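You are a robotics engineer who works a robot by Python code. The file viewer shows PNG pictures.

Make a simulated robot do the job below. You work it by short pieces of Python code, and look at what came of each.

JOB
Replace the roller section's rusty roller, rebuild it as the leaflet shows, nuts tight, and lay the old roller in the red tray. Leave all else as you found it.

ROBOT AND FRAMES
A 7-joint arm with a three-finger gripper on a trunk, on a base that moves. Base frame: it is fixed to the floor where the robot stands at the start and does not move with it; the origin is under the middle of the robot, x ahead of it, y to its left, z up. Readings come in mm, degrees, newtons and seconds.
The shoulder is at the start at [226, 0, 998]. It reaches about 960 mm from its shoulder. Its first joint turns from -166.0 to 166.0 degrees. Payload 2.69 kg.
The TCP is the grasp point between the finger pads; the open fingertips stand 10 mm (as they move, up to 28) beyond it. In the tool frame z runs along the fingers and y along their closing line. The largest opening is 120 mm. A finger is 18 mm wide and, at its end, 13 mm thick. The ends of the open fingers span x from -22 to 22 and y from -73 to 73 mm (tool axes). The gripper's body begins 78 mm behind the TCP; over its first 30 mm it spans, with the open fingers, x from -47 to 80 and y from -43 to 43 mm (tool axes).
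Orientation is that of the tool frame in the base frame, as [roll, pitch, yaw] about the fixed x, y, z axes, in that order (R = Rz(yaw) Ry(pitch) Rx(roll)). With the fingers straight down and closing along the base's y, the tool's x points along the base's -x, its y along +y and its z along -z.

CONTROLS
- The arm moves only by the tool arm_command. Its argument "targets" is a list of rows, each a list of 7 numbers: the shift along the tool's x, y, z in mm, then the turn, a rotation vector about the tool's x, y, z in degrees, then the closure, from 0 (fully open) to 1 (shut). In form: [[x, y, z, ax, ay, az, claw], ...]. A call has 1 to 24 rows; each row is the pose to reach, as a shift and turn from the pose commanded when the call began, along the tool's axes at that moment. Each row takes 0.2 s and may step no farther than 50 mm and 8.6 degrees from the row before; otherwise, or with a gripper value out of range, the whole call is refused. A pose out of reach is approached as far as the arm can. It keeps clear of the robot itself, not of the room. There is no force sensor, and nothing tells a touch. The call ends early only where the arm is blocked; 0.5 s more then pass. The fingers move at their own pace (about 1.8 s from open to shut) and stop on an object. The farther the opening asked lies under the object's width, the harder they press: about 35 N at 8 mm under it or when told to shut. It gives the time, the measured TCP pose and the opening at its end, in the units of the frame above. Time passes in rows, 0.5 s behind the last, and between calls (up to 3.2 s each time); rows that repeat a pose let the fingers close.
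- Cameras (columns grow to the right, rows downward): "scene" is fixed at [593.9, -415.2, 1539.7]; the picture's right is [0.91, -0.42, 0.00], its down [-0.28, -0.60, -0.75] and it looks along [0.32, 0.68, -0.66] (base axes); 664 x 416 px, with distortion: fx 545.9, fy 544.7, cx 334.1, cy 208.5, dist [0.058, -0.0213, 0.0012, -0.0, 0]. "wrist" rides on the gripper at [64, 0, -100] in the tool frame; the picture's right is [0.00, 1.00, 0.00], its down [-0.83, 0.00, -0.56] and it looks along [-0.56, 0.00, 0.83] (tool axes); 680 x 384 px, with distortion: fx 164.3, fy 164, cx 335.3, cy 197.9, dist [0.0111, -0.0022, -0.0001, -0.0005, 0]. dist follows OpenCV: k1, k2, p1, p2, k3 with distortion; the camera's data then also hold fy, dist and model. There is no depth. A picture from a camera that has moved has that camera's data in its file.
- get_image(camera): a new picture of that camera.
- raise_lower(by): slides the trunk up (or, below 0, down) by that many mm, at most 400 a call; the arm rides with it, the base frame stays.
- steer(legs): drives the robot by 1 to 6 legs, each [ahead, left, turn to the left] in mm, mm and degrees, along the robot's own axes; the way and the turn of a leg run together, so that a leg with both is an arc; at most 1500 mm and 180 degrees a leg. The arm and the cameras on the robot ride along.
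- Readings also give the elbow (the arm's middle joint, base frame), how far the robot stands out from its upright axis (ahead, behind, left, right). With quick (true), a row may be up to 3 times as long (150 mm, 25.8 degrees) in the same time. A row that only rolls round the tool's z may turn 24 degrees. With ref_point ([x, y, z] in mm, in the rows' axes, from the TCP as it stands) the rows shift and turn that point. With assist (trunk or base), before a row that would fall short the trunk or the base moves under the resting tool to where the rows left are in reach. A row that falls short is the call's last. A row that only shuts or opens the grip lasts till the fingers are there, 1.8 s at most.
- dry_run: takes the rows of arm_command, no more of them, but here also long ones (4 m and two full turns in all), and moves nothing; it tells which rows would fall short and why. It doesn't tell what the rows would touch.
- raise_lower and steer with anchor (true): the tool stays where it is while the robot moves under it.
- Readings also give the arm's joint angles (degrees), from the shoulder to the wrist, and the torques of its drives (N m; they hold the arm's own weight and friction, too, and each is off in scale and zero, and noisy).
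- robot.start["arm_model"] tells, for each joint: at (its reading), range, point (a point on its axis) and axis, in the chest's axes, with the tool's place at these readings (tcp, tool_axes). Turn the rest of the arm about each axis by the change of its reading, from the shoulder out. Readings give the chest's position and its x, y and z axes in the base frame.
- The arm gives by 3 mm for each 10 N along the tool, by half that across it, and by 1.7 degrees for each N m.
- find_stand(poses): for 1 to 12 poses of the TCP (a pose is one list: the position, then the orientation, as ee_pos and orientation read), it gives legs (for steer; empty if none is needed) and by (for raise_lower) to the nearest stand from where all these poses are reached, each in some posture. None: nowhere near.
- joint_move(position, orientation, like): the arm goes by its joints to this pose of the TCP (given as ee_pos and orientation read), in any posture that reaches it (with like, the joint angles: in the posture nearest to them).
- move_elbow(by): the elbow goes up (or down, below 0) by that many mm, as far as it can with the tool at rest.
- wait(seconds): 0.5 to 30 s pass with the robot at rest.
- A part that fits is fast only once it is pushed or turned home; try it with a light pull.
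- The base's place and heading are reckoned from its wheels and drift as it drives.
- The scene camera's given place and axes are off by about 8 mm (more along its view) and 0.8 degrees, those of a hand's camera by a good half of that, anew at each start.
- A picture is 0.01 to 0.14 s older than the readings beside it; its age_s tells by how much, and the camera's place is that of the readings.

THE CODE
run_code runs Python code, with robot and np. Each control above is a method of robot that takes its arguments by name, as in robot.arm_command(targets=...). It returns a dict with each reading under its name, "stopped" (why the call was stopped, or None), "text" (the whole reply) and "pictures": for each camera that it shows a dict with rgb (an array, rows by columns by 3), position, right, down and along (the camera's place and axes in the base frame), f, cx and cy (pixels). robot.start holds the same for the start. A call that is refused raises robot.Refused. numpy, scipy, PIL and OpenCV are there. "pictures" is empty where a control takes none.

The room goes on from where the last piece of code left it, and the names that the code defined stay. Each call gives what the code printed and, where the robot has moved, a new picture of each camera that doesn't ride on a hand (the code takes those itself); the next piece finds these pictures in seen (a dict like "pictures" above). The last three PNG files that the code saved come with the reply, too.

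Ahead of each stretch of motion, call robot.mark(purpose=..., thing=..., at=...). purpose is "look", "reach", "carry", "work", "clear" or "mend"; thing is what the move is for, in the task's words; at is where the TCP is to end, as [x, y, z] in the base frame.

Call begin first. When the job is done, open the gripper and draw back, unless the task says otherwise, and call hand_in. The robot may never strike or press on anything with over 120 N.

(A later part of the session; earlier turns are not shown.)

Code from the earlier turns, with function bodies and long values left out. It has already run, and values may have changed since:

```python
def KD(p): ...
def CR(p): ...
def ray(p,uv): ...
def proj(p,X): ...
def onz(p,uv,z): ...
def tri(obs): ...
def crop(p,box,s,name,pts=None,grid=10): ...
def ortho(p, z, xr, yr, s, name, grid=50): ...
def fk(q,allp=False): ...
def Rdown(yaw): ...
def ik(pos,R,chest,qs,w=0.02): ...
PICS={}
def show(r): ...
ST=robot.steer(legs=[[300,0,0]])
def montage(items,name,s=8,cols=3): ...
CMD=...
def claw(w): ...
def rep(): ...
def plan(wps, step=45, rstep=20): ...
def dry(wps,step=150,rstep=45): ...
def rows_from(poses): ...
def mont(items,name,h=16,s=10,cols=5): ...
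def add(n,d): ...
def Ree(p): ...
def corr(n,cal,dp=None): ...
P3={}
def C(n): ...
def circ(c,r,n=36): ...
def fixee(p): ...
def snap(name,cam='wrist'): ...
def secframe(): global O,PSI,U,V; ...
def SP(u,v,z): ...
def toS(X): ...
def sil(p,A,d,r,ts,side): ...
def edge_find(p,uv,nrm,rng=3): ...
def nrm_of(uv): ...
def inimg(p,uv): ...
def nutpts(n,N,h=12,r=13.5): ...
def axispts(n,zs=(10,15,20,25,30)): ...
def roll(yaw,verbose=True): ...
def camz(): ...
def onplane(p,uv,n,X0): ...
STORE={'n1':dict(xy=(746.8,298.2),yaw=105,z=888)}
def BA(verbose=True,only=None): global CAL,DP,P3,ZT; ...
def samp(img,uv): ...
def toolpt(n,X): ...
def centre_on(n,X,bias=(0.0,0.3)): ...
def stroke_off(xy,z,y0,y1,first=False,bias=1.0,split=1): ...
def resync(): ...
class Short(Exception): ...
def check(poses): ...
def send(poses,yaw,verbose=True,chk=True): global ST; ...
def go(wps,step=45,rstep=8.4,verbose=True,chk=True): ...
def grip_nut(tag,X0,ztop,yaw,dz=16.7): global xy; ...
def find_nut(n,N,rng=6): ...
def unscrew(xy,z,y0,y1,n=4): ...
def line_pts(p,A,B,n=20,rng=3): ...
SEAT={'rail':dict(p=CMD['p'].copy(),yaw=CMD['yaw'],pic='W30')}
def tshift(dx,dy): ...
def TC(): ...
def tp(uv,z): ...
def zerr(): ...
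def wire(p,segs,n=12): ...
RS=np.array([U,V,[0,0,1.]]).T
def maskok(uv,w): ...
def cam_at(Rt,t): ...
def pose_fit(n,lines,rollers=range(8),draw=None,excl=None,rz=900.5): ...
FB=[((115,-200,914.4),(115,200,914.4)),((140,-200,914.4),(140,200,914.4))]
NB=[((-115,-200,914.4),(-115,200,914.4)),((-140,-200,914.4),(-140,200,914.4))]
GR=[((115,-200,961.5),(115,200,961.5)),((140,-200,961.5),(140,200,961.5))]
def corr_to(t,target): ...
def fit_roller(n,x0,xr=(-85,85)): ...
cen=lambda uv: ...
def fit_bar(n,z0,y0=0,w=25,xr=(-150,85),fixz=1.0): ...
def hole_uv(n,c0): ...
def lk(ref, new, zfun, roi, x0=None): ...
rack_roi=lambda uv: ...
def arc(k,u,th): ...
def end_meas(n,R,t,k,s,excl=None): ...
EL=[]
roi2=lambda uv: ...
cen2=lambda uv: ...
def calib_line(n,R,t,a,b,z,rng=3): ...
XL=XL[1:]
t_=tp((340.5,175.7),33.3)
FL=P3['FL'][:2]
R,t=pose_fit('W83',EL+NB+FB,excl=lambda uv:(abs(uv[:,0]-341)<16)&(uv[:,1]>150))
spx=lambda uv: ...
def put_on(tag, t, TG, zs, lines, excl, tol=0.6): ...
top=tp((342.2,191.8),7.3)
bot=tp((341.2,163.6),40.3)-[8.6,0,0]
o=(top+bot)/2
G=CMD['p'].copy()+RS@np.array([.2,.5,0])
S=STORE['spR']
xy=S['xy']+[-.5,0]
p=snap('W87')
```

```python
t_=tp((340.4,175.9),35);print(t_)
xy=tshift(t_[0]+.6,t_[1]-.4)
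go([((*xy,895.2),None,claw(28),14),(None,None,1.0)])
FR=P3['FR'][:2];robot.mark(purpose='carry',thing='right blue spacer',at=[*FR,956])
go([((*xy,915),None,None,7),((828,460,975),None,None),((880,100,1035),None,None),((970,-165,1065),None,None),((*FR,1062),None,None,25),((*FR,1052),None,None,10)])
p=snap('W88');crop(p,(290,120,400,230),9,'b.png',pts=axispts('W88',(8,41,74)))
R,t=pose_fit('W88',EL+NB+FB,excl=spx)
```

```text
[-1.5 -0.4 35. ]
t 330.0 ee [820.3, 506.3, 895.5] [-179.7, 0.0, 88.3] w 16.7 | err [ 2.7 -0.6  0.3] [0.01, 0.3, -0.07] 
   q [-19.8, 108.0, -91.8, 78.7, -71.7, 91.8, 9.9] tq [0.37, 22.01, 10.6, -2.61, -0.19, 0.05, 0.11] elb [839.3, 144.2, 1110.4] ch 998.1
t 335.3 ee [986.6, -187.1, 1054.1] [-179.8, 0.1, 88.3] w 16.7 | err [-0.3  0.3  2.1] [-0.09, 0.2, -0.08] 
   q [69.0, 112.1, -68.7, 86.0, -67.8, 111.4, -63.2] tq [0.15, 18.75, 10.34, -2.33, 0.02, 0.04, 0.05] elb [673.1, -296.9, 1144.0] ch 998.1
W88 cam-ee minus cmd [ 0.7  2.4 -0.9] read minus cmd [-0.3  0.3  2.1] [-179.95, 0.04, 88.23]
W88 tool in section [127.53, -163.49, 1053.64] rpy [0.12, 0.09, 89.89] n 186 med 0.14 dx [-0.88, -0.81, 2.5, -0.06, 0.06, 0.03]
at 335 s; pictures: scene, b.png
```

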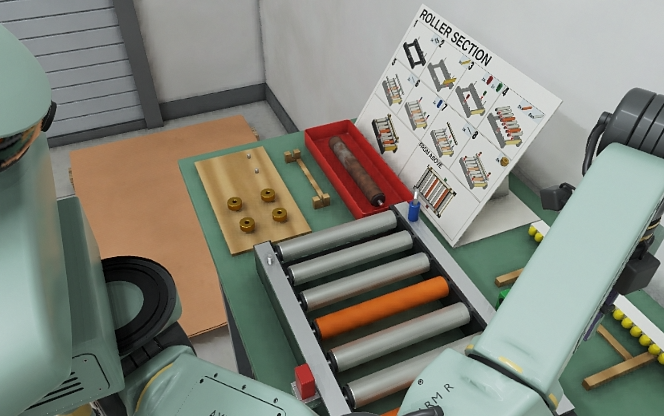

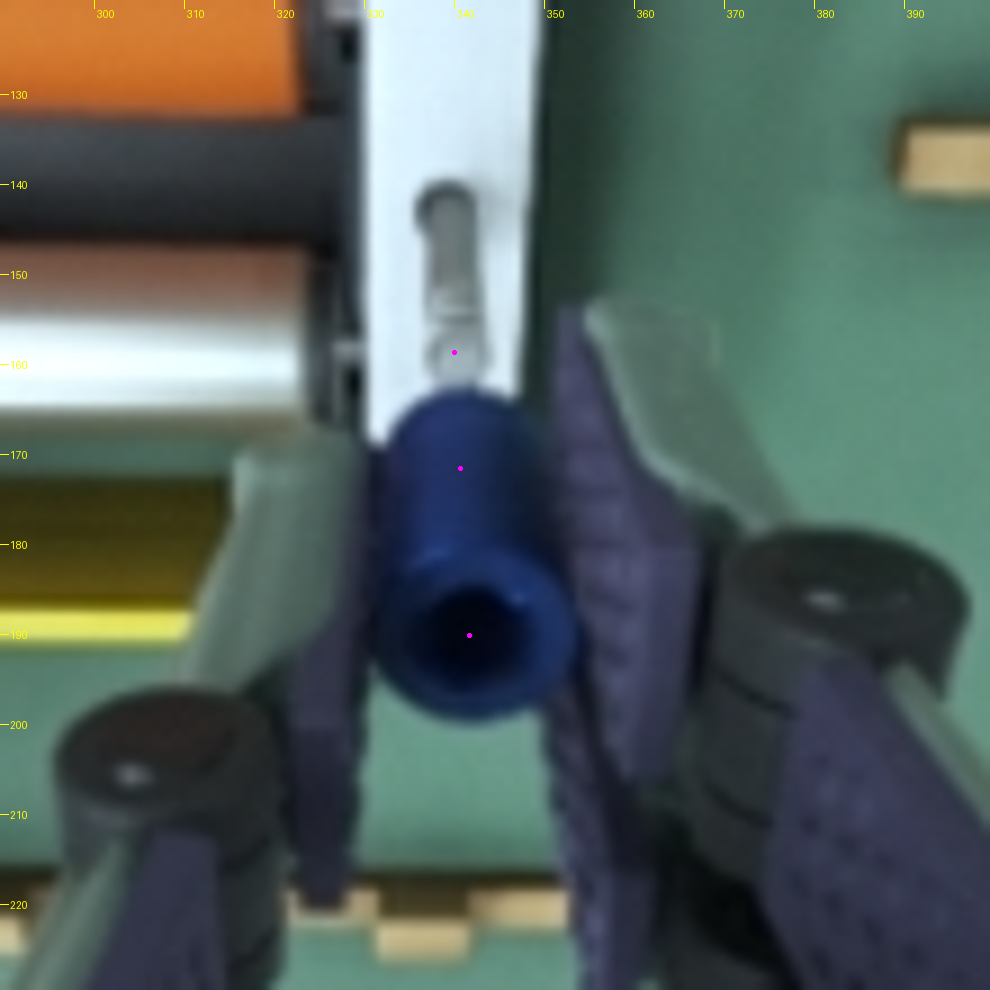

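```python
print(tp((340.3,159.3),75.4))
top=tp((342.1,190.2),8);bot=tp((341.2,162.6),41)-[8.6,0,0];o=(top+bot)/2;print(top,bot)
e=put_on('W89',t,(127.6-o[1],-165-o[0],1022.5),9,EL+NB+FB,spx)
p=snap('W90');R,t=pose_fit('W90',EL+NB+FB,excl=spx);crop(p,(290,120,400,230),6,'b.png')
assert t[2]<1015.5
G=CMD['p'].copy()
go([([G[0],G[1],962],None,None,10),([G[0],G[1],952.5],None,None,3.5)]);print(zerr())
p=snap('W91');pose_fit('W91',EL+NB+FB,excl=spx);crop(p,(290,120,400,230),6,'a.png')
```

```text
[-1.3  0.4 75.4]
[-0.1  0.3  8. ] [ 0.2  0.2 41. ]
W89 cam-ee minus cmd [-2.   2.5  0.8] read minus cmd [-1.9  1.8  1.5] [-179.77, 0.03, 88.19]
W89 tool in section [126.48, -164.79, 1023.01] rpy [0.15, 0.08, 89.8] n 175 med 0.12 dx [0.98, -0.75, 1.38, -0.05, -0.07, -0.01]
zerr 0.07548270502911691
W90 cam-ee minus cmd [-0.7  1.4 -0.6] read minus cmd [ 0.5 -0.4  0.7] [-179.83, 0.06, 88.18]
W90 tool in section [127.92, -166.36, 1012.65] rpy [0.17, 0.08, 89.84] n 171 med 0.1 dx [0.41, -1.02, 1.88, -0.02, -0.01, 0.04]
t 339.3 ee [987.5, -187.8, 955.3] [-180.0, 0.0, 88.3] w 16.7 | err [0.1 1.3 2.8] [0.0, 0.0, -0.07] 
   q [72.5, 105.0, -74.7, 96.5, -72.9, 103.0, -60.7] tq [1.16, 16.53, 7.82, -0.58, -0.12, 0.52, 0.15] elb [662.6, -319.3, 1100.9] ch 997.8
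2.060526711805551
W91 cam-ee minus cmd [-1.   0.1  1.3] read minus cmd [0.1 1.3 2.8] [180.0, -0.07, 88.38]
W91 tool in section [127.27, -166.02, 955.45] rpy [0.02, -0.03, 89.92] n 135 med 0.11 dx [-0.01, 0.61, 1.63, -0.05, 0.02, -0.08]
at 339 s; pictures: scene, b.png, a.png
```

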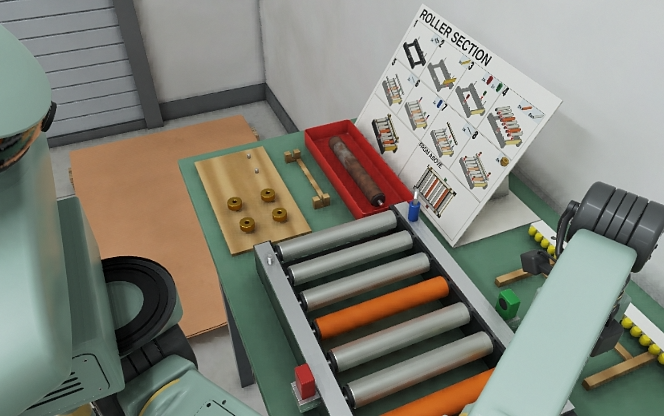

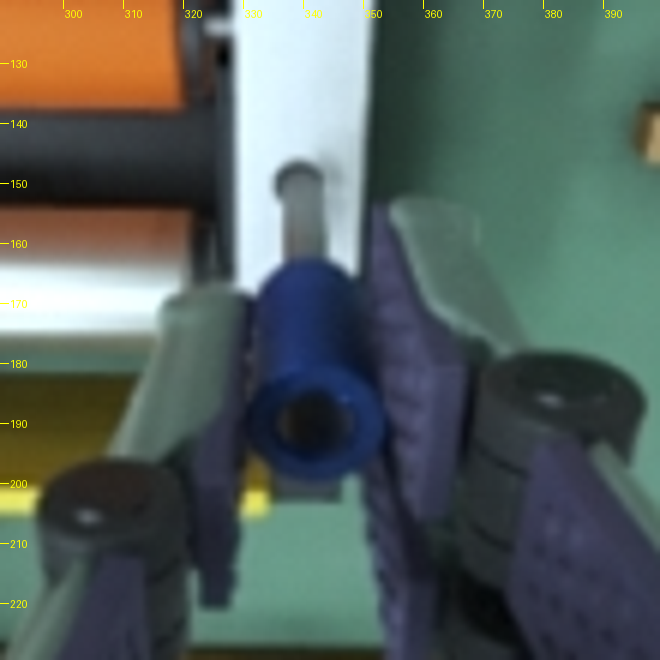

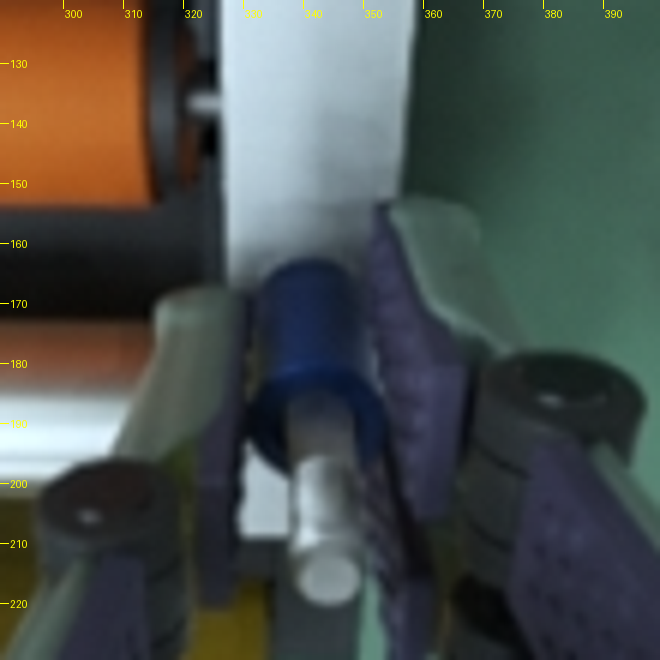

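```python
robot.mark(purpose='clear',thing='right blue spacer',at=[G[0],G[1],1020])
go([([G[0],G[1],955],None,None),(None,None,claw(34)),([G[0],G[1],1020],None,None,22)],verbose=False)
S=STORE['rail']
robot.mark(purpose='reach',thing='guide rail',at=S['p'].tolist())
go([((1045,-175,1018),None,None),((1165,-138,960),None,claw(47)),((1207,-130,925),S['yaw'],None,30),(S['p']+[0,0,18],None,None,15)])
p=snap('W92');b=fit_bar('W92',35,y0=4.6,xr=(-130,80),w=25.01)
for n in('W30','W31','W33','W34'): fit_bar(n,17,y0=4.6,xr=(-130,80),w=25.01)
crop(p,(0,0,680,384),2,'a.png',grid=50)
```

```text
t 343.8 ee [1207.5, -131.0, 907.7] [-179.9, -0.1, 88.4] w 46.9 | err [-0.5 -1.  -1.3] [0.1, 0.1, 0.03] 
   q [28.3, 102.1, -88.9, 34.8, -83.8, 100.6, -81.5] tq [0.69, 28.31, 7.26, 0.1, 0.04, -0.04, 0.18] elb [852.8, -140.9, 1072.5] ch 997.7
W92 cam-ee minus cmd [-1.4 -0.7 -0.8] read minus cmd [-0.5 -1.  -1.3] [179.98, -0.09, 88.35]
W92 bar y,z,yaw,pitch [4.69, 31.42, 0.02, 0.35] 66 0.08
W30 bar y,z,yaw,pitch [4.47, 15.28, 0.0, 0.34] 70 0.09
W31 bar y,z,yaw,pitch [4.45, 15.16, -0.0, 0.3] 70 0.08
W33 bar y,z,yaw,pitch [4.48, 14.97, 0.0, 0.54] 70 0.06
W34 bar y,z,yaw,pitch [4.55, 15.04, 0.01, 0.7] 70 0.08
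at 344 s; pictures: scene, a.png
```

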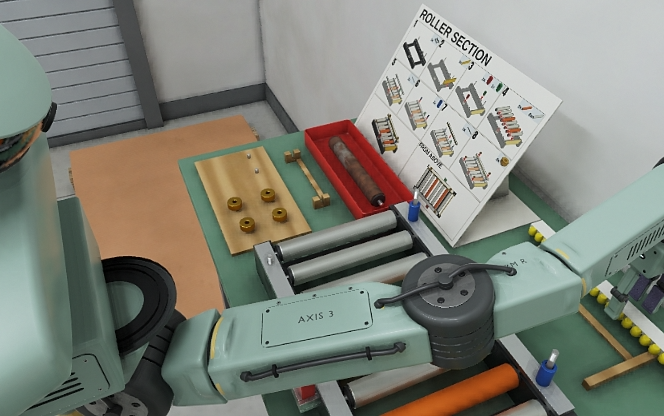

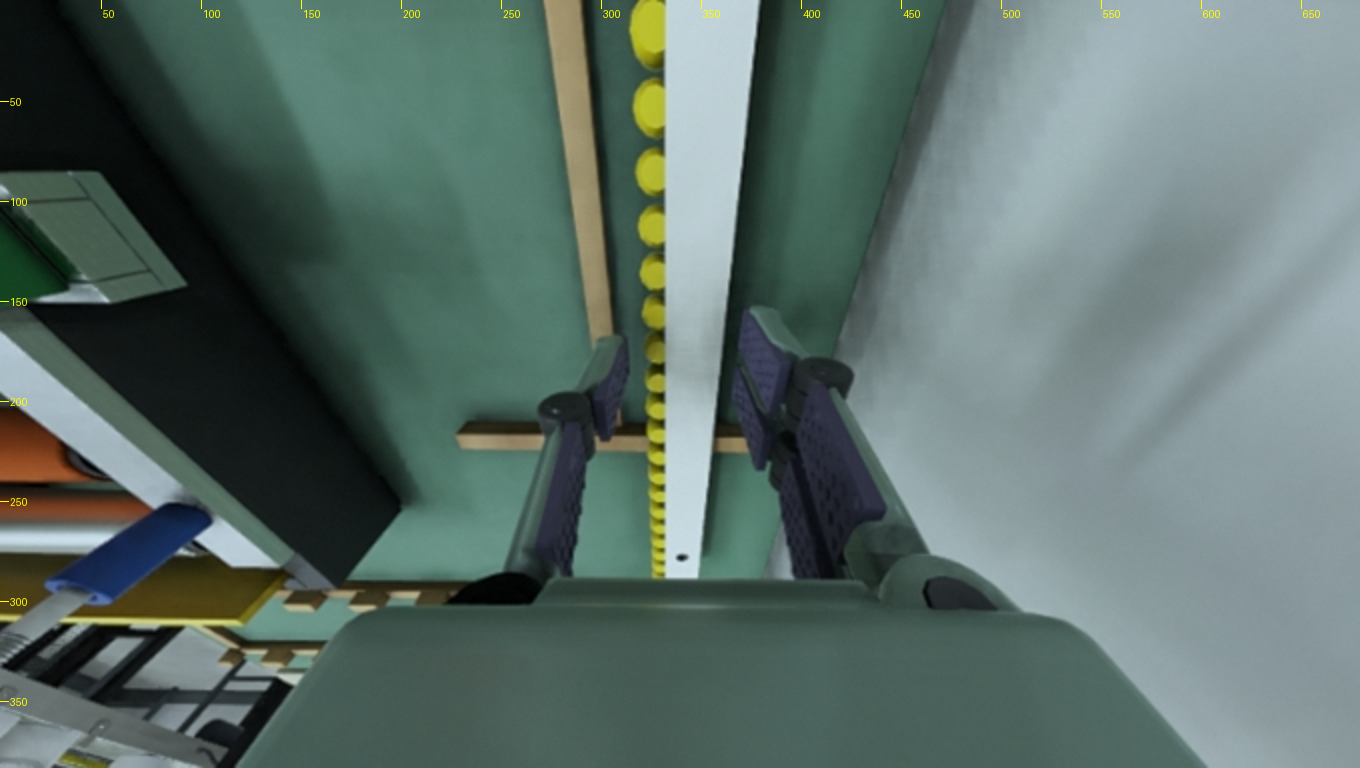

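```python
xy=tshift(0.4,b[0]-4.5);go([((*xy,892),None,None,9)])
p=snap('W93')
roi3=lambda uv:(uv[:,0]>306)&(uv[:,0]<392-uv[:,1]*.12)&((uv[:,1]<146)|(uv[:,1]>240))
zf=lambda uv:np.full(len(uv),18.)
x=lk('W33','W93',zf,roi3)
if np.linalg.norm(x[:3])>1.0:
    G=CMD['p']-CMD['R']@x[:3]*.8;go([(G,None,claw(41)),(None,None,1.0)])
else: go([(None,None,1.0)])
p=snap('W94');fit_bar('W94',17,y0=4.6,xr=(-130,80),w=25.01);INH=lk('W31','W94',zf,lambda uv:roi3(uv)&(uv[:,0]>316));lk('W33','W94',zf,roi3)
```

```text
t 344.6 ee [1208.4, -130.7, 892.4] [-179.9, -0.1, 88.4] w 46.9 | err [ 0.2 -1.1  0.4] [0.1, 0.1, 0.03] 
   q [29.5, 100.9, -89.1, 37.5, -84.0, 99.3, -80.1] tq [0.07, 27.88, 7.14, -0.16, 0.12, 0.06, 0.12] elb [855.2, -145.7, 1068.6] ch 997.7
W93 cam-ee minus cmd [-1.9 -0.4 -0.2] read minus cmd [ 0.2 -1.1  0.4] [179.98, -0.03, 88.26]
lk W33 -> W93 [-0.29, -0.61, -0.93, -0.6, 0.25, -0.08] 1664 med 0.12
t 346.1 ee [1208.3, -129.5, 892.0] [-179.8, -0.1, 88.3] w 34.1 | err [-0.4 -0.1  0.7] [0.11, 0.2, -0.07] 
   q [29.1, 100.9, -89.2, 36.7, -84.0, 99.3, -80.5] tq [0.09, 27.94, 7.18, -0.02, 0.11, 0.14, 0.11] elb [854.4, -142.8, 1064.6] ch 997.6
W94 cam-ee minus cmd [-1.4 -1.4  0.1] read minus cmd [-0.4 -0.1  0.7] [-179.93, 0.01, 88.31]
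W94 bar y,z,yaw,pitch [4.54, 15.05, 0.05, 0.92] 70 0.01
lk W31 -> W94 [-0.55, 0.04, 0.07, 0.03, 0.45, -0.13] 1417 med 0.27
lk W33 -> W94 [-0.31, -0.21, 0.06, -0.53, 0.25, -0.05] 1488 med 0.08
at 346 s; pictures: scene
```

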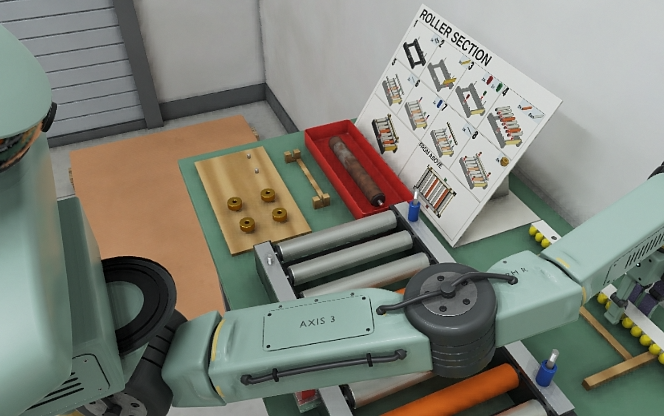

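```python
S=SEAT['rail'];G=SP(123.3,0.5,978.5)
robot.mark(purpose='carry',thing='guide rail',at=G.tolist())
go([((*xy,918),None,None,14),((1165,-130,958),None,None),((1045,-128,1024),None,None),((1003,-85,1034),None,None),([G[0],G[1],1030],S['yaw'],None,30),([G[0],G[1],1018],None,None,6)])
cen3=lambda uv:(uv[:,0]>306+uv[:,1]*.05)&(uv[:,0]<392-uv[:,1]*.12)
p=snap('W95');fit_bar('W95',17,y0=4.6,xr=(-130,80),w=25.01);R,t=pose_fit('W95',EL+NB+XL,excl=cen3,draw='a.png')
pose_fit('W30',EL+NB+XL,excl=cen3);pose_fit('W31',EL+NB+XL,excl=cen3);lk('W30','W95',zf,lambda uv:roi3(uv)&(uv[:,0]>318))
```

```text
t 349.5 ee [987.0, -22.1, 1017.8] [-179.8, -0.1, 88.3] w 34.1 | err [-0.1 -0.3 -0.2] [0.11, 0.2, -0.07] 
   q [57.0, 113.3, -71.0, 97.9, -63.4, 103.9, -40.4] tq [0.22, 17.46, 11.41, -3.1, 0.0, 0.0, 0.08] elb [732.2, -257.4, 1148.8] ch 997.6
W95 cam-ee minus cmd [-1.7 -0.5 -1. ] read minus cmd [-0.1 -0.3 -0.2] [-179.99, -0.08, 88.31]
W95 bar y,z,yaw,pitch [4.53, 15.33, 0.05, 0.78] 70 0.06
W95 tool in section [122.04, 0.65, 1017.25] rpy [-0.01, -0.11, 89.94] n 236 med 0.1 dx [0.47, 0.66, 0.24, 0.03, -0.02, -0.0]
W30 tool in section [121.9, 1.48, 979.59] rpy [-0.01, 0.18, 89.81] n 230 med 0.12 dx [0.51, 0.69, 2.03, -0.04, -0.01, 0.1]
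W31 tool in section [123.04, -0.99, 1027.28] rpy [0.05, -0.01, 89.83] n 228 med 0.09 dx [0.28, 0.35, -0.34, 0.03, -0.01, 0.02]
lk W30 -> W95 [-0.45, -0.37, -0.1, -0.97, 0.34, -0.08] 1340 med 0.12
at 350 s; pictures: scene, a.png
```

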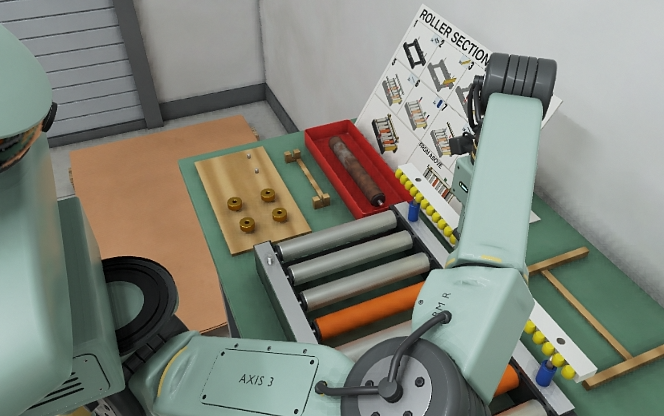

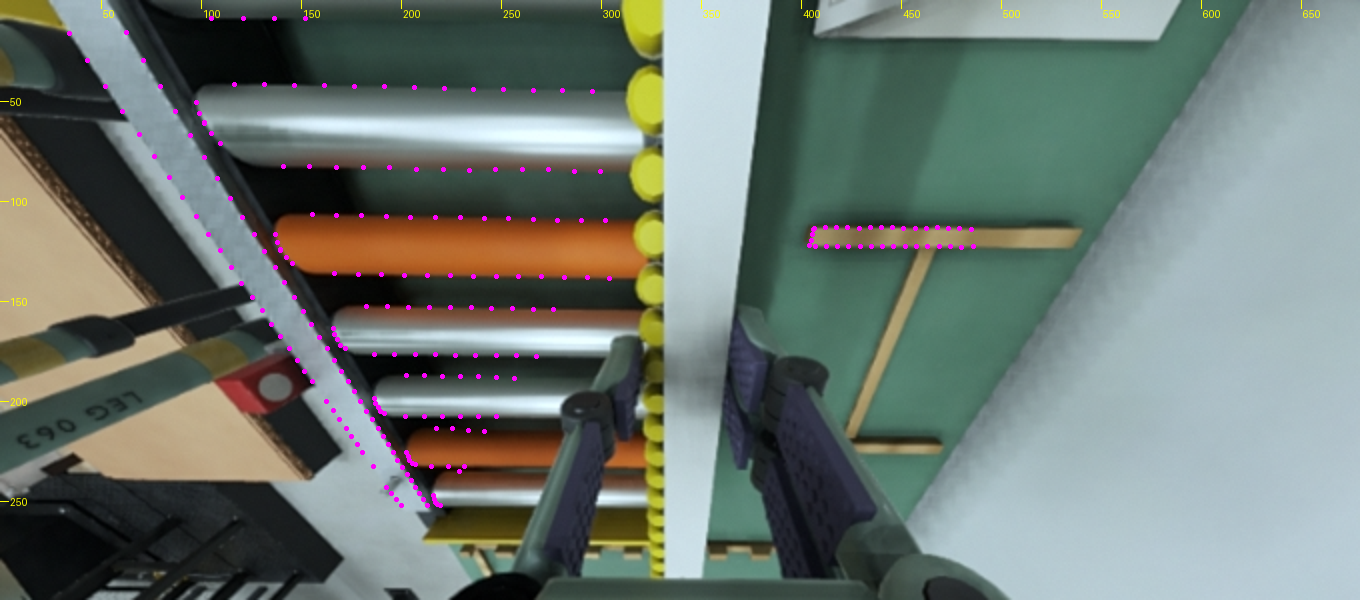

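```python
e=put_on('W96',t,(122.8,0.9,1012.3),9,EL+NB+XL,cen3)
p=snap('W97');R,t=pose_fit('W97',EL+NB+XL,excl=cen3);fit_bar('W97',17,y0=4.6,xr=(-130,80),w=25.01)
s=snap('S97','scene');mont([('S97',(417,183)),('S97',(558,347))],'a.png',h=20,s=14,cols=2)
```

```text
W96 cam-ee minus cmd [-0.1  0.9  0.5] read minus cmd [ 0.5 -0.3 -0.4] [179.97, -0.16, 88.32]
W96 tool in section [123.27, 1.13, 1013.78] rpy [-0.03, -0.13, 89.96] n 233 med 0.1 dx [-0.64, -0.48, 0.26, -0.03, -0.01, 0.01]
zerr 0.13785574926237132
W97 cam-ee minus cmd [-1.1  1.2  0. ] read minus cmd [0.4 0.1 0.2] [-179.94, -0.11, 88.28]
W97 tool in section [122.92, 2.03, 1003.76] rpy [-0.01, -0.14, 89.94] n 240 med 0.11 dx [0.44, 0.35, 0.19, 0.03, -0.07, 0.04]
W97 bar y,z,yaw,pitch [4.54, 15.35, 0.05, 0.79] 70 0.03
at 352 s; pictures: scene, a.png
```

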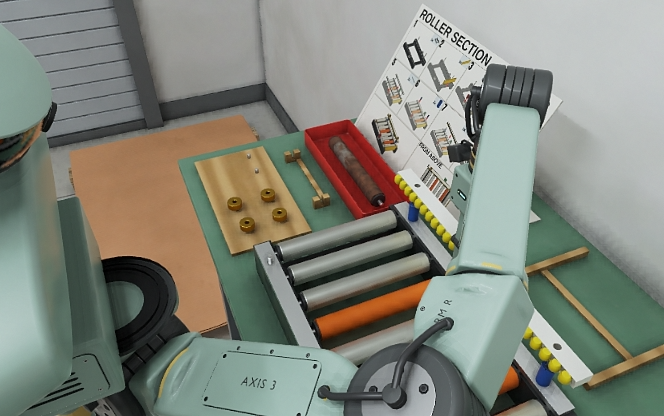

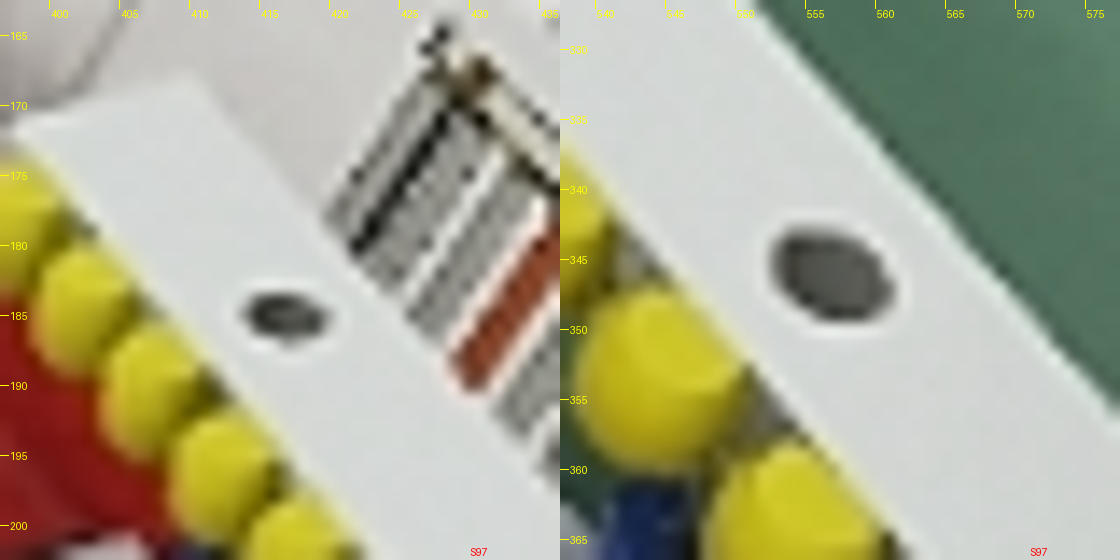

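```python
G=CMD['p']+RS@np.array([0,-.6,0])
robot.mark(purpose='work',thing='guide rail',at=[G[0],G[1],979])
go([([G[0],G[1],990],None,None,5)],verbose=False);e=zerr();print(e);assert e<2
go([([G[0],G[1],975.5],None,None,4)]);print(zerr())
p=snap('W98');R,t=pose_fit('W98',EL+NB+XL,excl=cen3);fit_bar('W98',17,y0=4.6,xr=(-130,80),w=25.01)
s=snap('S98','scene');mont([('S0',(412,195)),('S0',(555,365)),('S98',(412,195)),('S98',(555,365))],'a.png',h=30,s=8,cols=2)
```

```text
-1.921876956203846
t 353.6 ee [987.6, -22.5, 979.3] [179.9, -0.1, 88.3] w 34.1 | err [ 0.2 -0.2  3.8] [0.1, -0.1, -0.07] 
   q [57.7, 110.5, -73.6, 101.8, -66.2, 100.6, -39.3] tq [1.16, 15.11, 8.25, -1.45, 0.04, 0.45, 0.15] elb [733.4, -266.6, 1133.8] ch 997.9
3.5149208558596
W98 cam-ee minus cmd [-0.5  1.1  3.2] read minus cmd [ 0.2 -0.2  3.8] [179.78, -0.15, 88.22]
W98 tool in section [123.04, 0.74, 979.57] rpy [-0.22, -0.11, 89.97] n 228 med 0.1 dx [-0.0, -0.31, 0.84, -0.04, 0.01, 0.13]
W98 bar y,z,yaw,pitch [4.53, 15.23, 0.05, 0.79] 70 0.0
at 354 s; pictures: scene, a.png
```

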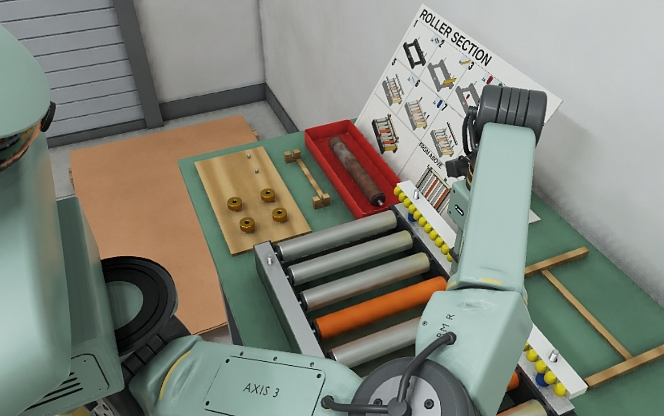

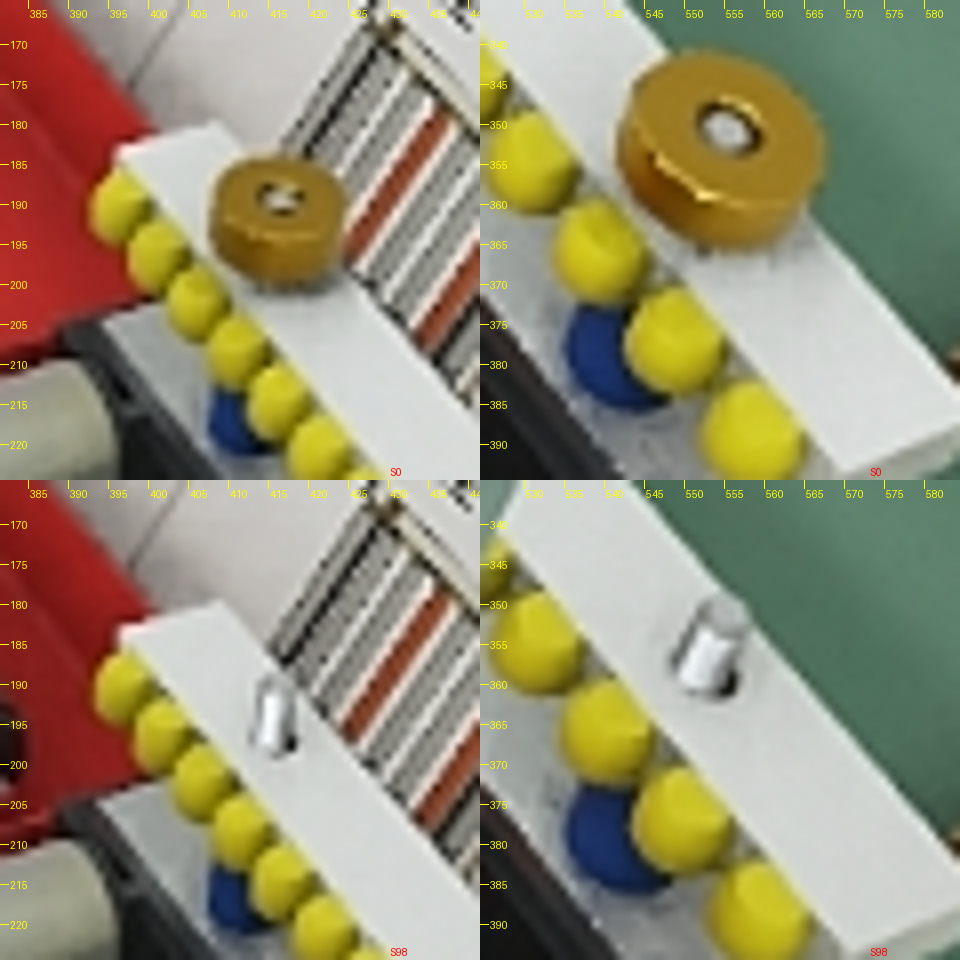

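```python
robot.mark(purpose='clear',thing='guide rail',at=[G[0],G[1],1015])
go([([G[0],G[1],978.8],None,None),(None,None,claw(48)),([G[0],G[1],1015],None,None,14)],verbose=False)
NUTS={}
for k,S in STORE.items():
    if k[0]=='n' and k!='nbar':
        o=[find_nut(n,[*S['xy'],870.2])[0] for n in('W61',)];NUTS[k]=o[0];print(k,S['xy'],o)
N=NUTS['n2']
robot.mark(purpose='reach',thing='nut on the board',at=[N[0],N[1],887])
go([((900,110,1015),120,None),((820,270,960),160,claw(44)),((N[0],N[1],915),180,None,25)])
p=snap('W99');X,uv=find_nut('W99',N);print(X,toolpt('W99',X));crop(p,(290,120,400,230),6,'b.png',pts=uv)
```

```text
n1 (746.8, 298.2) [array([747.6, 300.9, 870.2])]
n2 (809.5, 300) [array([809.4, 300.8, 870.2])]
n3 (808.3, 362.6) [array([808.3, 361.6, 870.2])]
n4 (743.5, 364.2) [array([743.3, 364.3, 870.2])]
t 358.2 ee [809.4, 298.8, 914.1] [-179.8, 0.1, 179.8] w 44.1 | err [-0.  -2.  -0.9] [-0.2, -0.1, -0.2] 
   q [14.1, 106.2, -76.3, 116.3, -69.3, 94.8, -75.2] tq [0.3, 15.54, 10.5, -2.32, -0.05, -0.03, 0.12] elb [871.1, -55.3, 1106.9] ch 999.9
W99 cam-ee minus cmd [-1.3 -0.2 -1.1] read minus cmd [-0.  -2.  -0.9] [-179.9, 0.07, 179.7]
[809.  300.1 870.2] [-0.9 -0.5 43.7]
at 358 s; pictures: scene, b.png
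```

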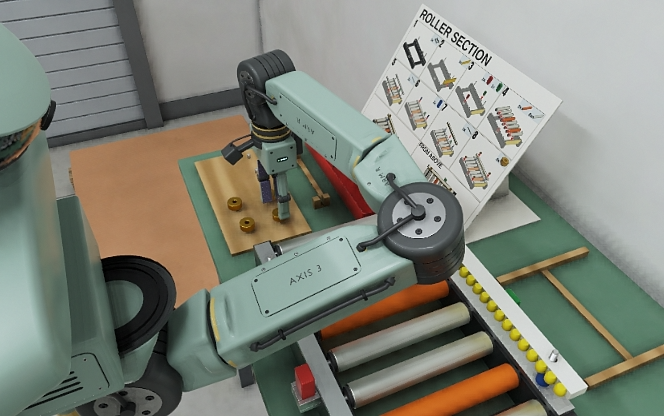

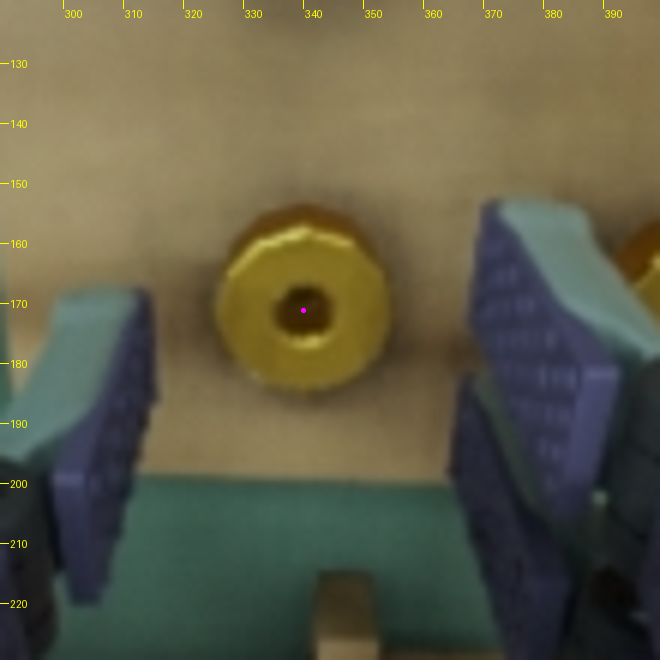

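```python
x0=centre_on('W99',X,bias=(0,0.3));xy=grip_nut('W100',x0,870.6,None)
robot.mark(purpose='carry',thing='far left nut',at=[*FL,999])
go([((*xy,915),None,None,14),((850,260,985),195,None),((965,165,1060),220,None),((*FL,1056),228,None,20)])
p=snap('W101');X,uv=find_nut('W101',p['ee']-[0,0,16.5]);o=toolpt('W101',X);print(uv,o)
nx=lambda uv:(abs(uv[:,0]-341)<22)&(uv[:,1]>150)
R,t=pose_fit('W101',EL+NB+GR,excl=nx,draw='a.png')
c=cam_at(R,t);crop(p,(290,120,400,230),8,'b.png',pts=np.r_[proj(c,circ([127.5,165,978.2],3.2,12)),[uv]])
```

```text
W100a cam-ee minus cmd [-0.  -1.3 -2.1] read minus cmd [ 1.9 -2.3 -0.5] [179.92, 0.03, 179.71]
[809.1 299.7 870.6] [342.7 184.5] [ 1.1  1.  14.6]
t 360.0 ee [811.1, 298.3, 887.0] [180.0, 0.0, 179.7] w 26.5 | err [ 1.9 -2.4 -0.3] [0.0, -0.0, -0.3] 
   q [14.4, 104.4, -79.1, 118.1, -72.2, 92.6, -74.6] tq [0.1, 15.89, 10.55, -2.2, 0.04, 0.06, 0.08] elb [873.0, -59.1, 1095.3] ch 999.9
W100b cam-ee minus cmd [ 1.  -1.8 -1.5] read minus cmd [ 1.9 -2.4 -0.3] [179.91, -0.0, 179.76]
[809.2 300.7] [809.6 298.7 870.6] [341.1 184.7] [ 0.6 -0.2 15.2]
t 362.8 ee [997.5, 139.6, 1055.6] [179.9, -0.1, -132.4] w 26.5 | err [ 1.2 -2.8 -0.4] [-0.01, 0.14, -0.4] 
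   q [29.3, 108.6, -64.7, 87.0, -70.7, 114.9, -161.6] tq [0.22, 19.95, 10.06, -1.25, 0.05, 0.06, 0.16] elb [835.5, -140.7, 1129.5] ch 999.6
W101 cam-ee minus cmd [ 1.3 -3.6 -1.5] read minus cmd [ 1.2 -2.8 -0.4] [179.94, -0.01, -132.43]
[341.5 185. ] [-0.4  0.1 16.5]
W101 tool in section [127.11, 162.45, 1054.17] rpy [-0.1, 0.15, -130.87] n 116 med 0.12 dx [-2.07, 1.06, -0.31, 0.15, -0.07, -0.07]
at 363 s; pictures: scene, a.png, b.png
```

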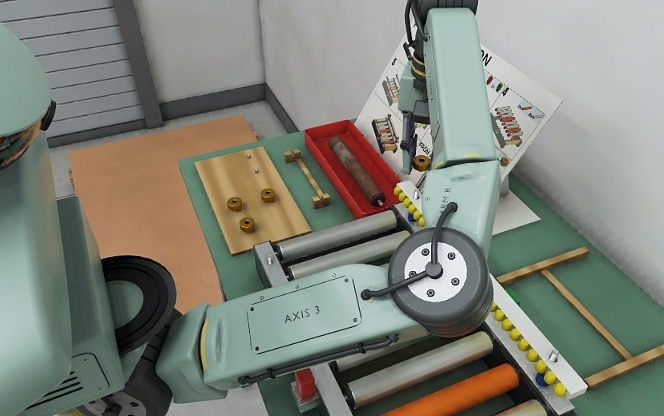

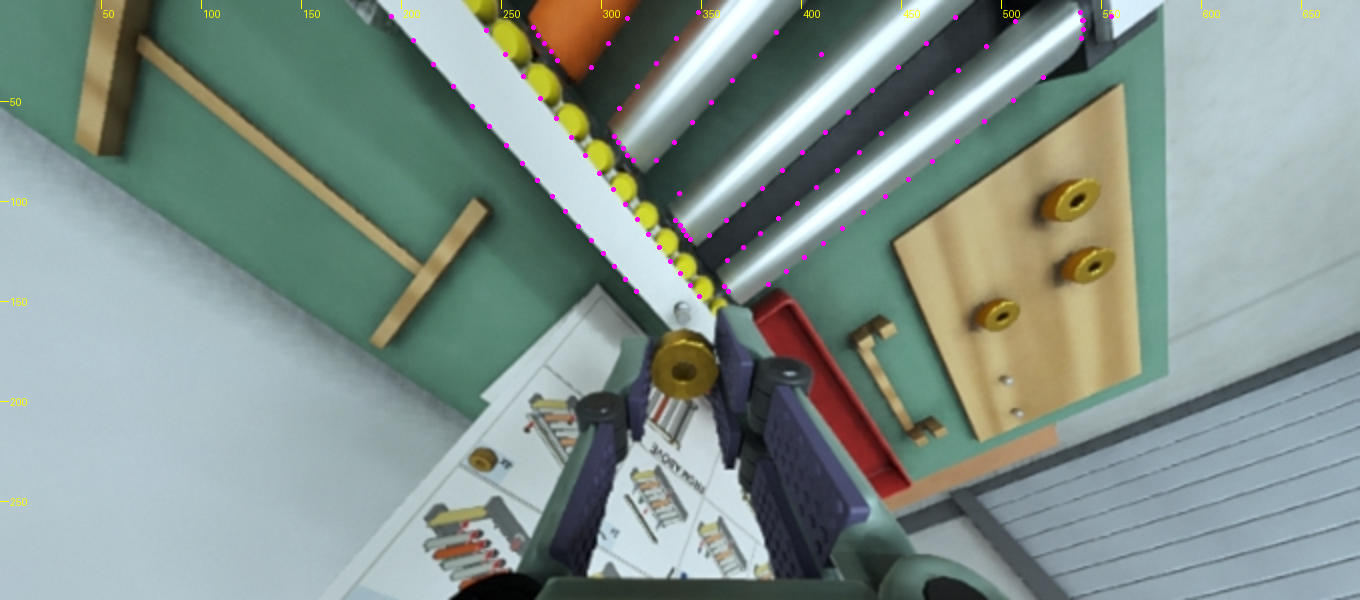

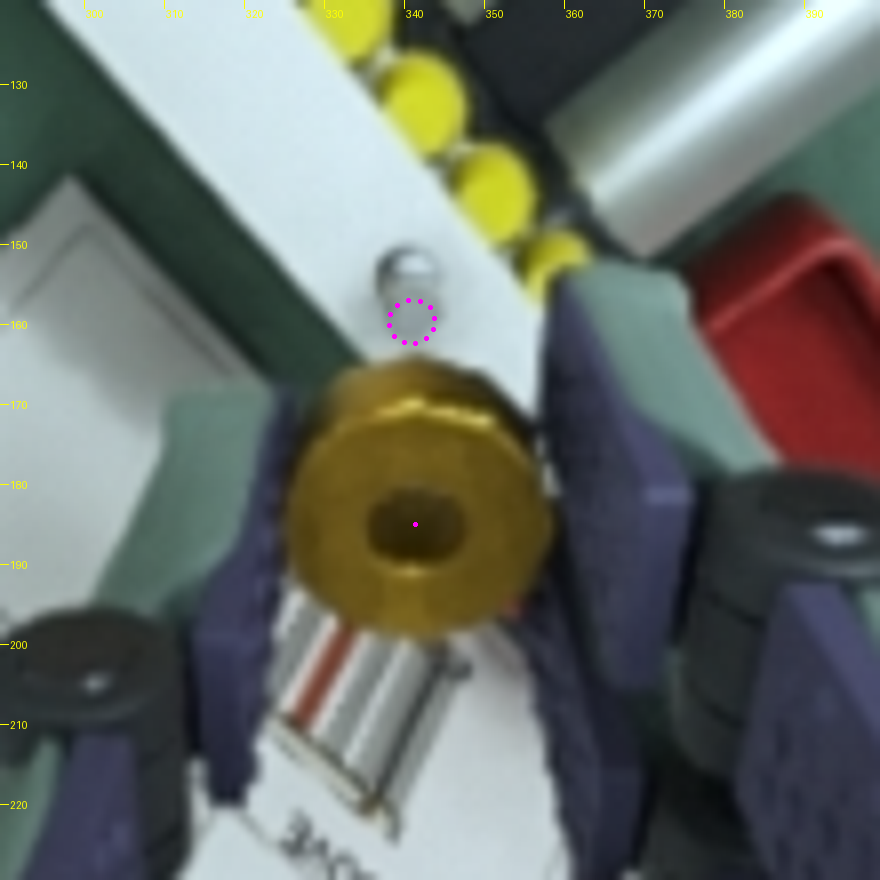

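```python
def nut_on(tag,R,t,o,stud,ztop,lines):
    TG=np.array([*stud,ztop+35.5])-R@np.array([o[0],o[1],0])
    e=put_on(tag,t,TG,8,lines,nx)
    if e>2: raise Short('nut sits on the stud tip')
    G=CMD['p'].copy();G[2]=ztop+16.5+1.0;go([(G,None,None,3)]);print('zerr',zerr())
    snap(tag+'c');R,t=pose_fit(tag+'c',lines,excl=nx);X,uv=find_nut(tag+'c',PICS[tag+'c']['ee']-[0,0,16.5]);print(uv)
    return R,t
R,t=nut_on('W102',R,t,o,(127.5,165),978.2,EL+NB+GR)
mont([('W102',(342,183)),('W102c',(342,183))],'a.png',h=40,s=8,cols=2)
```

```text
W102 cam-ee minus cmd [ 0.3  0.1 -2.4] read minus cmd [ 0.6 -1.  -2.6] [179.7, -0.1, -131.96]
W102 tool in section [127.94, 166.48, 1012.63] rpy [-0.19, 0.06, -130.39] n 85 med 0.15 dx [-0.28, -0.5, -0.45, 0.05, -0.19, -0.06]
zerr -1.2118409975474833
t 366.4 ee [997.6, 143.4, 998.2] [-179.8, 0.1, -131.9] w 26.5 | err [1.6 0.5 2.5] [-0.06, -0.22, 0.1] 
   q [32.5, 107.7, -71.1, 93.4, -70.3, 106.8, -161.5] tq [-0.63, 15.28, 7.12, 0.64, 0.8, 0.47, 0.18] elb [831.0, -154.5, 1119.8] ch 997.7
zerr 2.546825503555965
W102c cam-ee minus cmd [-1.  -0.4  2.6] read minus cmd [1.6 0.5 2.5] [179.92, 0.08, -132.07]
W102c tool in section [127.01, 164.78, 997.78] rpy [0.0, 0.3, -130.5] n 83 med 0.13 dx [0.55, -0.16, -0.51, 0.11, -0.21, -0.06]
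[341.5 185. ]
at 366 s; pictures: scene, a.png
```

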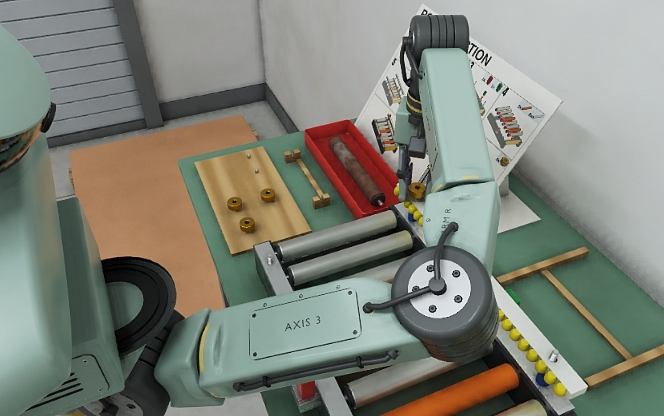

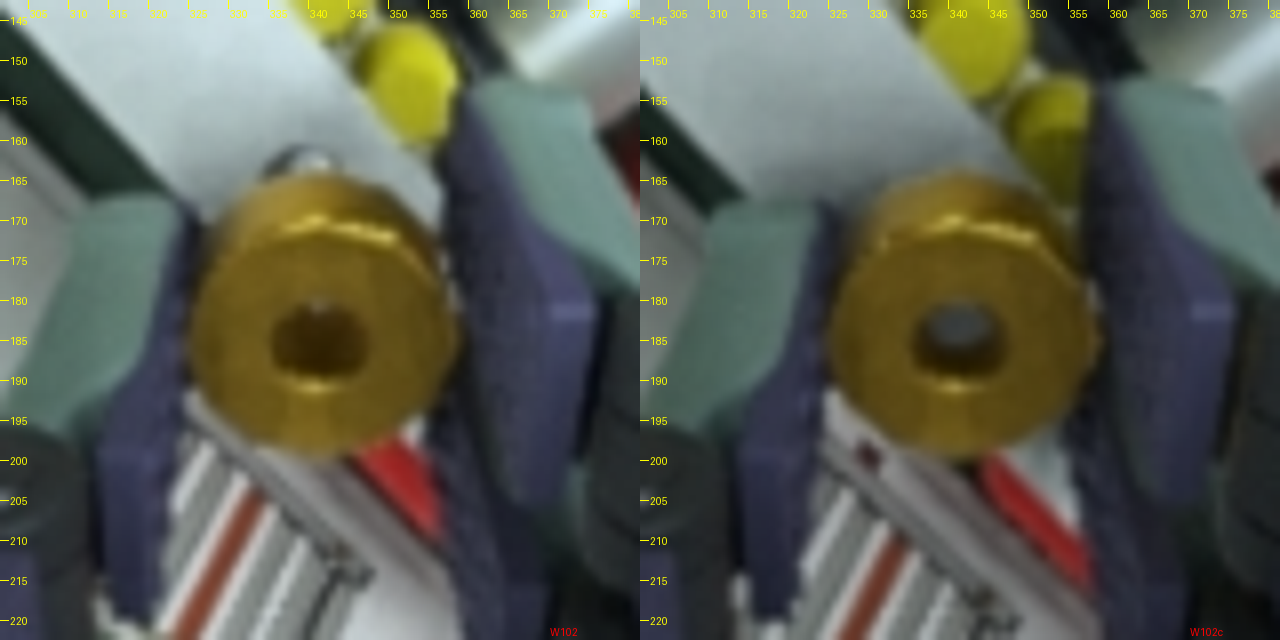

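```python
def zm(): return (camz()[2]+ST['ee_pos'][2])/2
def yawerr(): return ((ST['orientation'][2]-CMD['yaw']+180)%360)-180
def stroke_on(xy,z,y0,y1,first=False,press=1.0):
    # z: TCP height for the nut as it stands now
    if not first: go([((*xy,z),None,None),(None,None,claw(38)),(None,y0,None),(None,None,1.0)],rstep=23.5,verbose=False)
    z0=zm();w=ST['width']
    go([((*xy,z-press-(y0-y1)/360*1.25),y1,None)],rstep=23.5,verbose=False)
    print('to',y1,'z',round(z0,1),'->',round(zm(),1),'w',w,ST['width'],'tq7',ST['joint torques'][6],'yawerr',round(yawerr(),2))
xy=CMD['p'][:2].copy()
robot.mark(purpose='work',thing='far left nut',at=[*xy,994])
stroke_on(xy,998.0,228,-102,first=True,press=2.5)
p=snap('W103');pose_fit('W103',EL+NB+GR,excl=nx)
mont([('W102c',(342,183)),('W103',(342,183))],'a.png',h=30,s=10,cols=2)
```

```text
to -102 z 998.2 -> 997.3 w 26.5 26.5 tq7 0.15 yawerr 0.1
W103 cam-ee minus cmd [ 0.4 -0.6  3.1] read minus cmd [ 1.3 -0.2  2.8] [179.85, 0.21, -101.88]
W103 tool in section [127.09, 164.82, 996.91] rpy [0.03, 0.31, -100.31] n 128 med 0.13 dx [-0.79, 0.1, -0.53, 0.07, -0.2, -0.06]
at 370 s; pictures: scene, a.png
```

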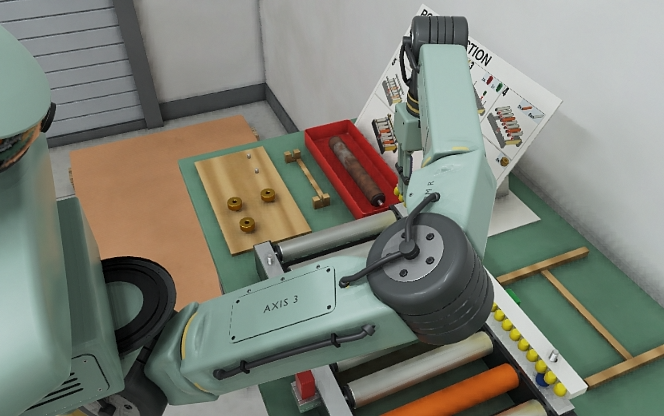

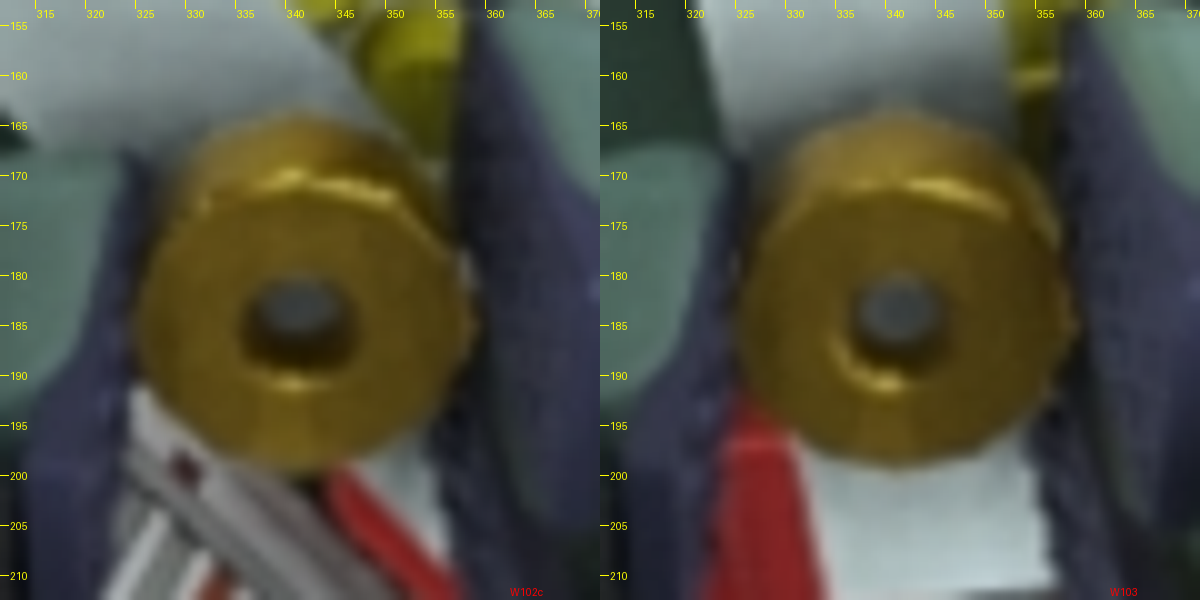

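```python
stroke_on(xy,997.8,228,-102);stroke_on(xy,996.7,228,-102)
def finish(xy,z,y0,y1,first_len,tag,step=47):
    stroke_on(xy,z,y0,y0-first_len);snap(tag+'a');y=y0-first_len
    while abs(ST['joint torques'][6])<0.45 and y>y1+1:
        y=max(y-step,y1);go([((*xy,z-1-(y0-y)/360*1.25),y,None)],rstep=23.5,verbose=False)
        print('  to',y,'turned',y0-y,'z',round(zm(),1),'w',ST['width'],'tq7',ST['joint torques'][6],'yawerr',round(yawerr(),2))
    snap(tag+'b');return y
y=finish(xy,995.5,228,-102,141,'W104')
mont([('W22b',(342,183)),('W104a',(342,183)),('W104b',(342,183))],'a.png',h=26,s=10,cols=3)
```

```text
to -102 z 997.0 -> 995.8 w 26.5 26.5 tq7 0.13 yawerr -0.2
to -102 z 996.1 -> 995.2 w 27.1 27.1 tq7 0.17 yawerr -0.2
to 87 z 995.2 -> 995.1 w 26.8 26.8 tq7 0.12 yawerr -0.4
W104a cam-ee minus cmd [-0.2 -0.2  1.6] read minus cmd [ 0.2 -0.4  0.6] [-179.98, -0.1, 86.57]
  to 40 turned 188 z 995.1 w 26.8 tq7 0.12 yawerr -0.5
  to -7 turned 235 z 994.3 w 26.8 tq7 0.15 yawerr -0.2
  to -54 turned 282 z 994.4 w 26.8 tq7 0.3 yawerr 0.1
  to -101 turned 329 z 993.9 w 27.1 tq7 0.62 yawerr 0.5
W104b cam-ee minus cmd [-0.6 -1.1 -0.3] read minus cmd [ 0.8 -1.7  1.3] [-179.99, -0.18, -100.61]
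at 396 s; pictures: scene, a.png
```

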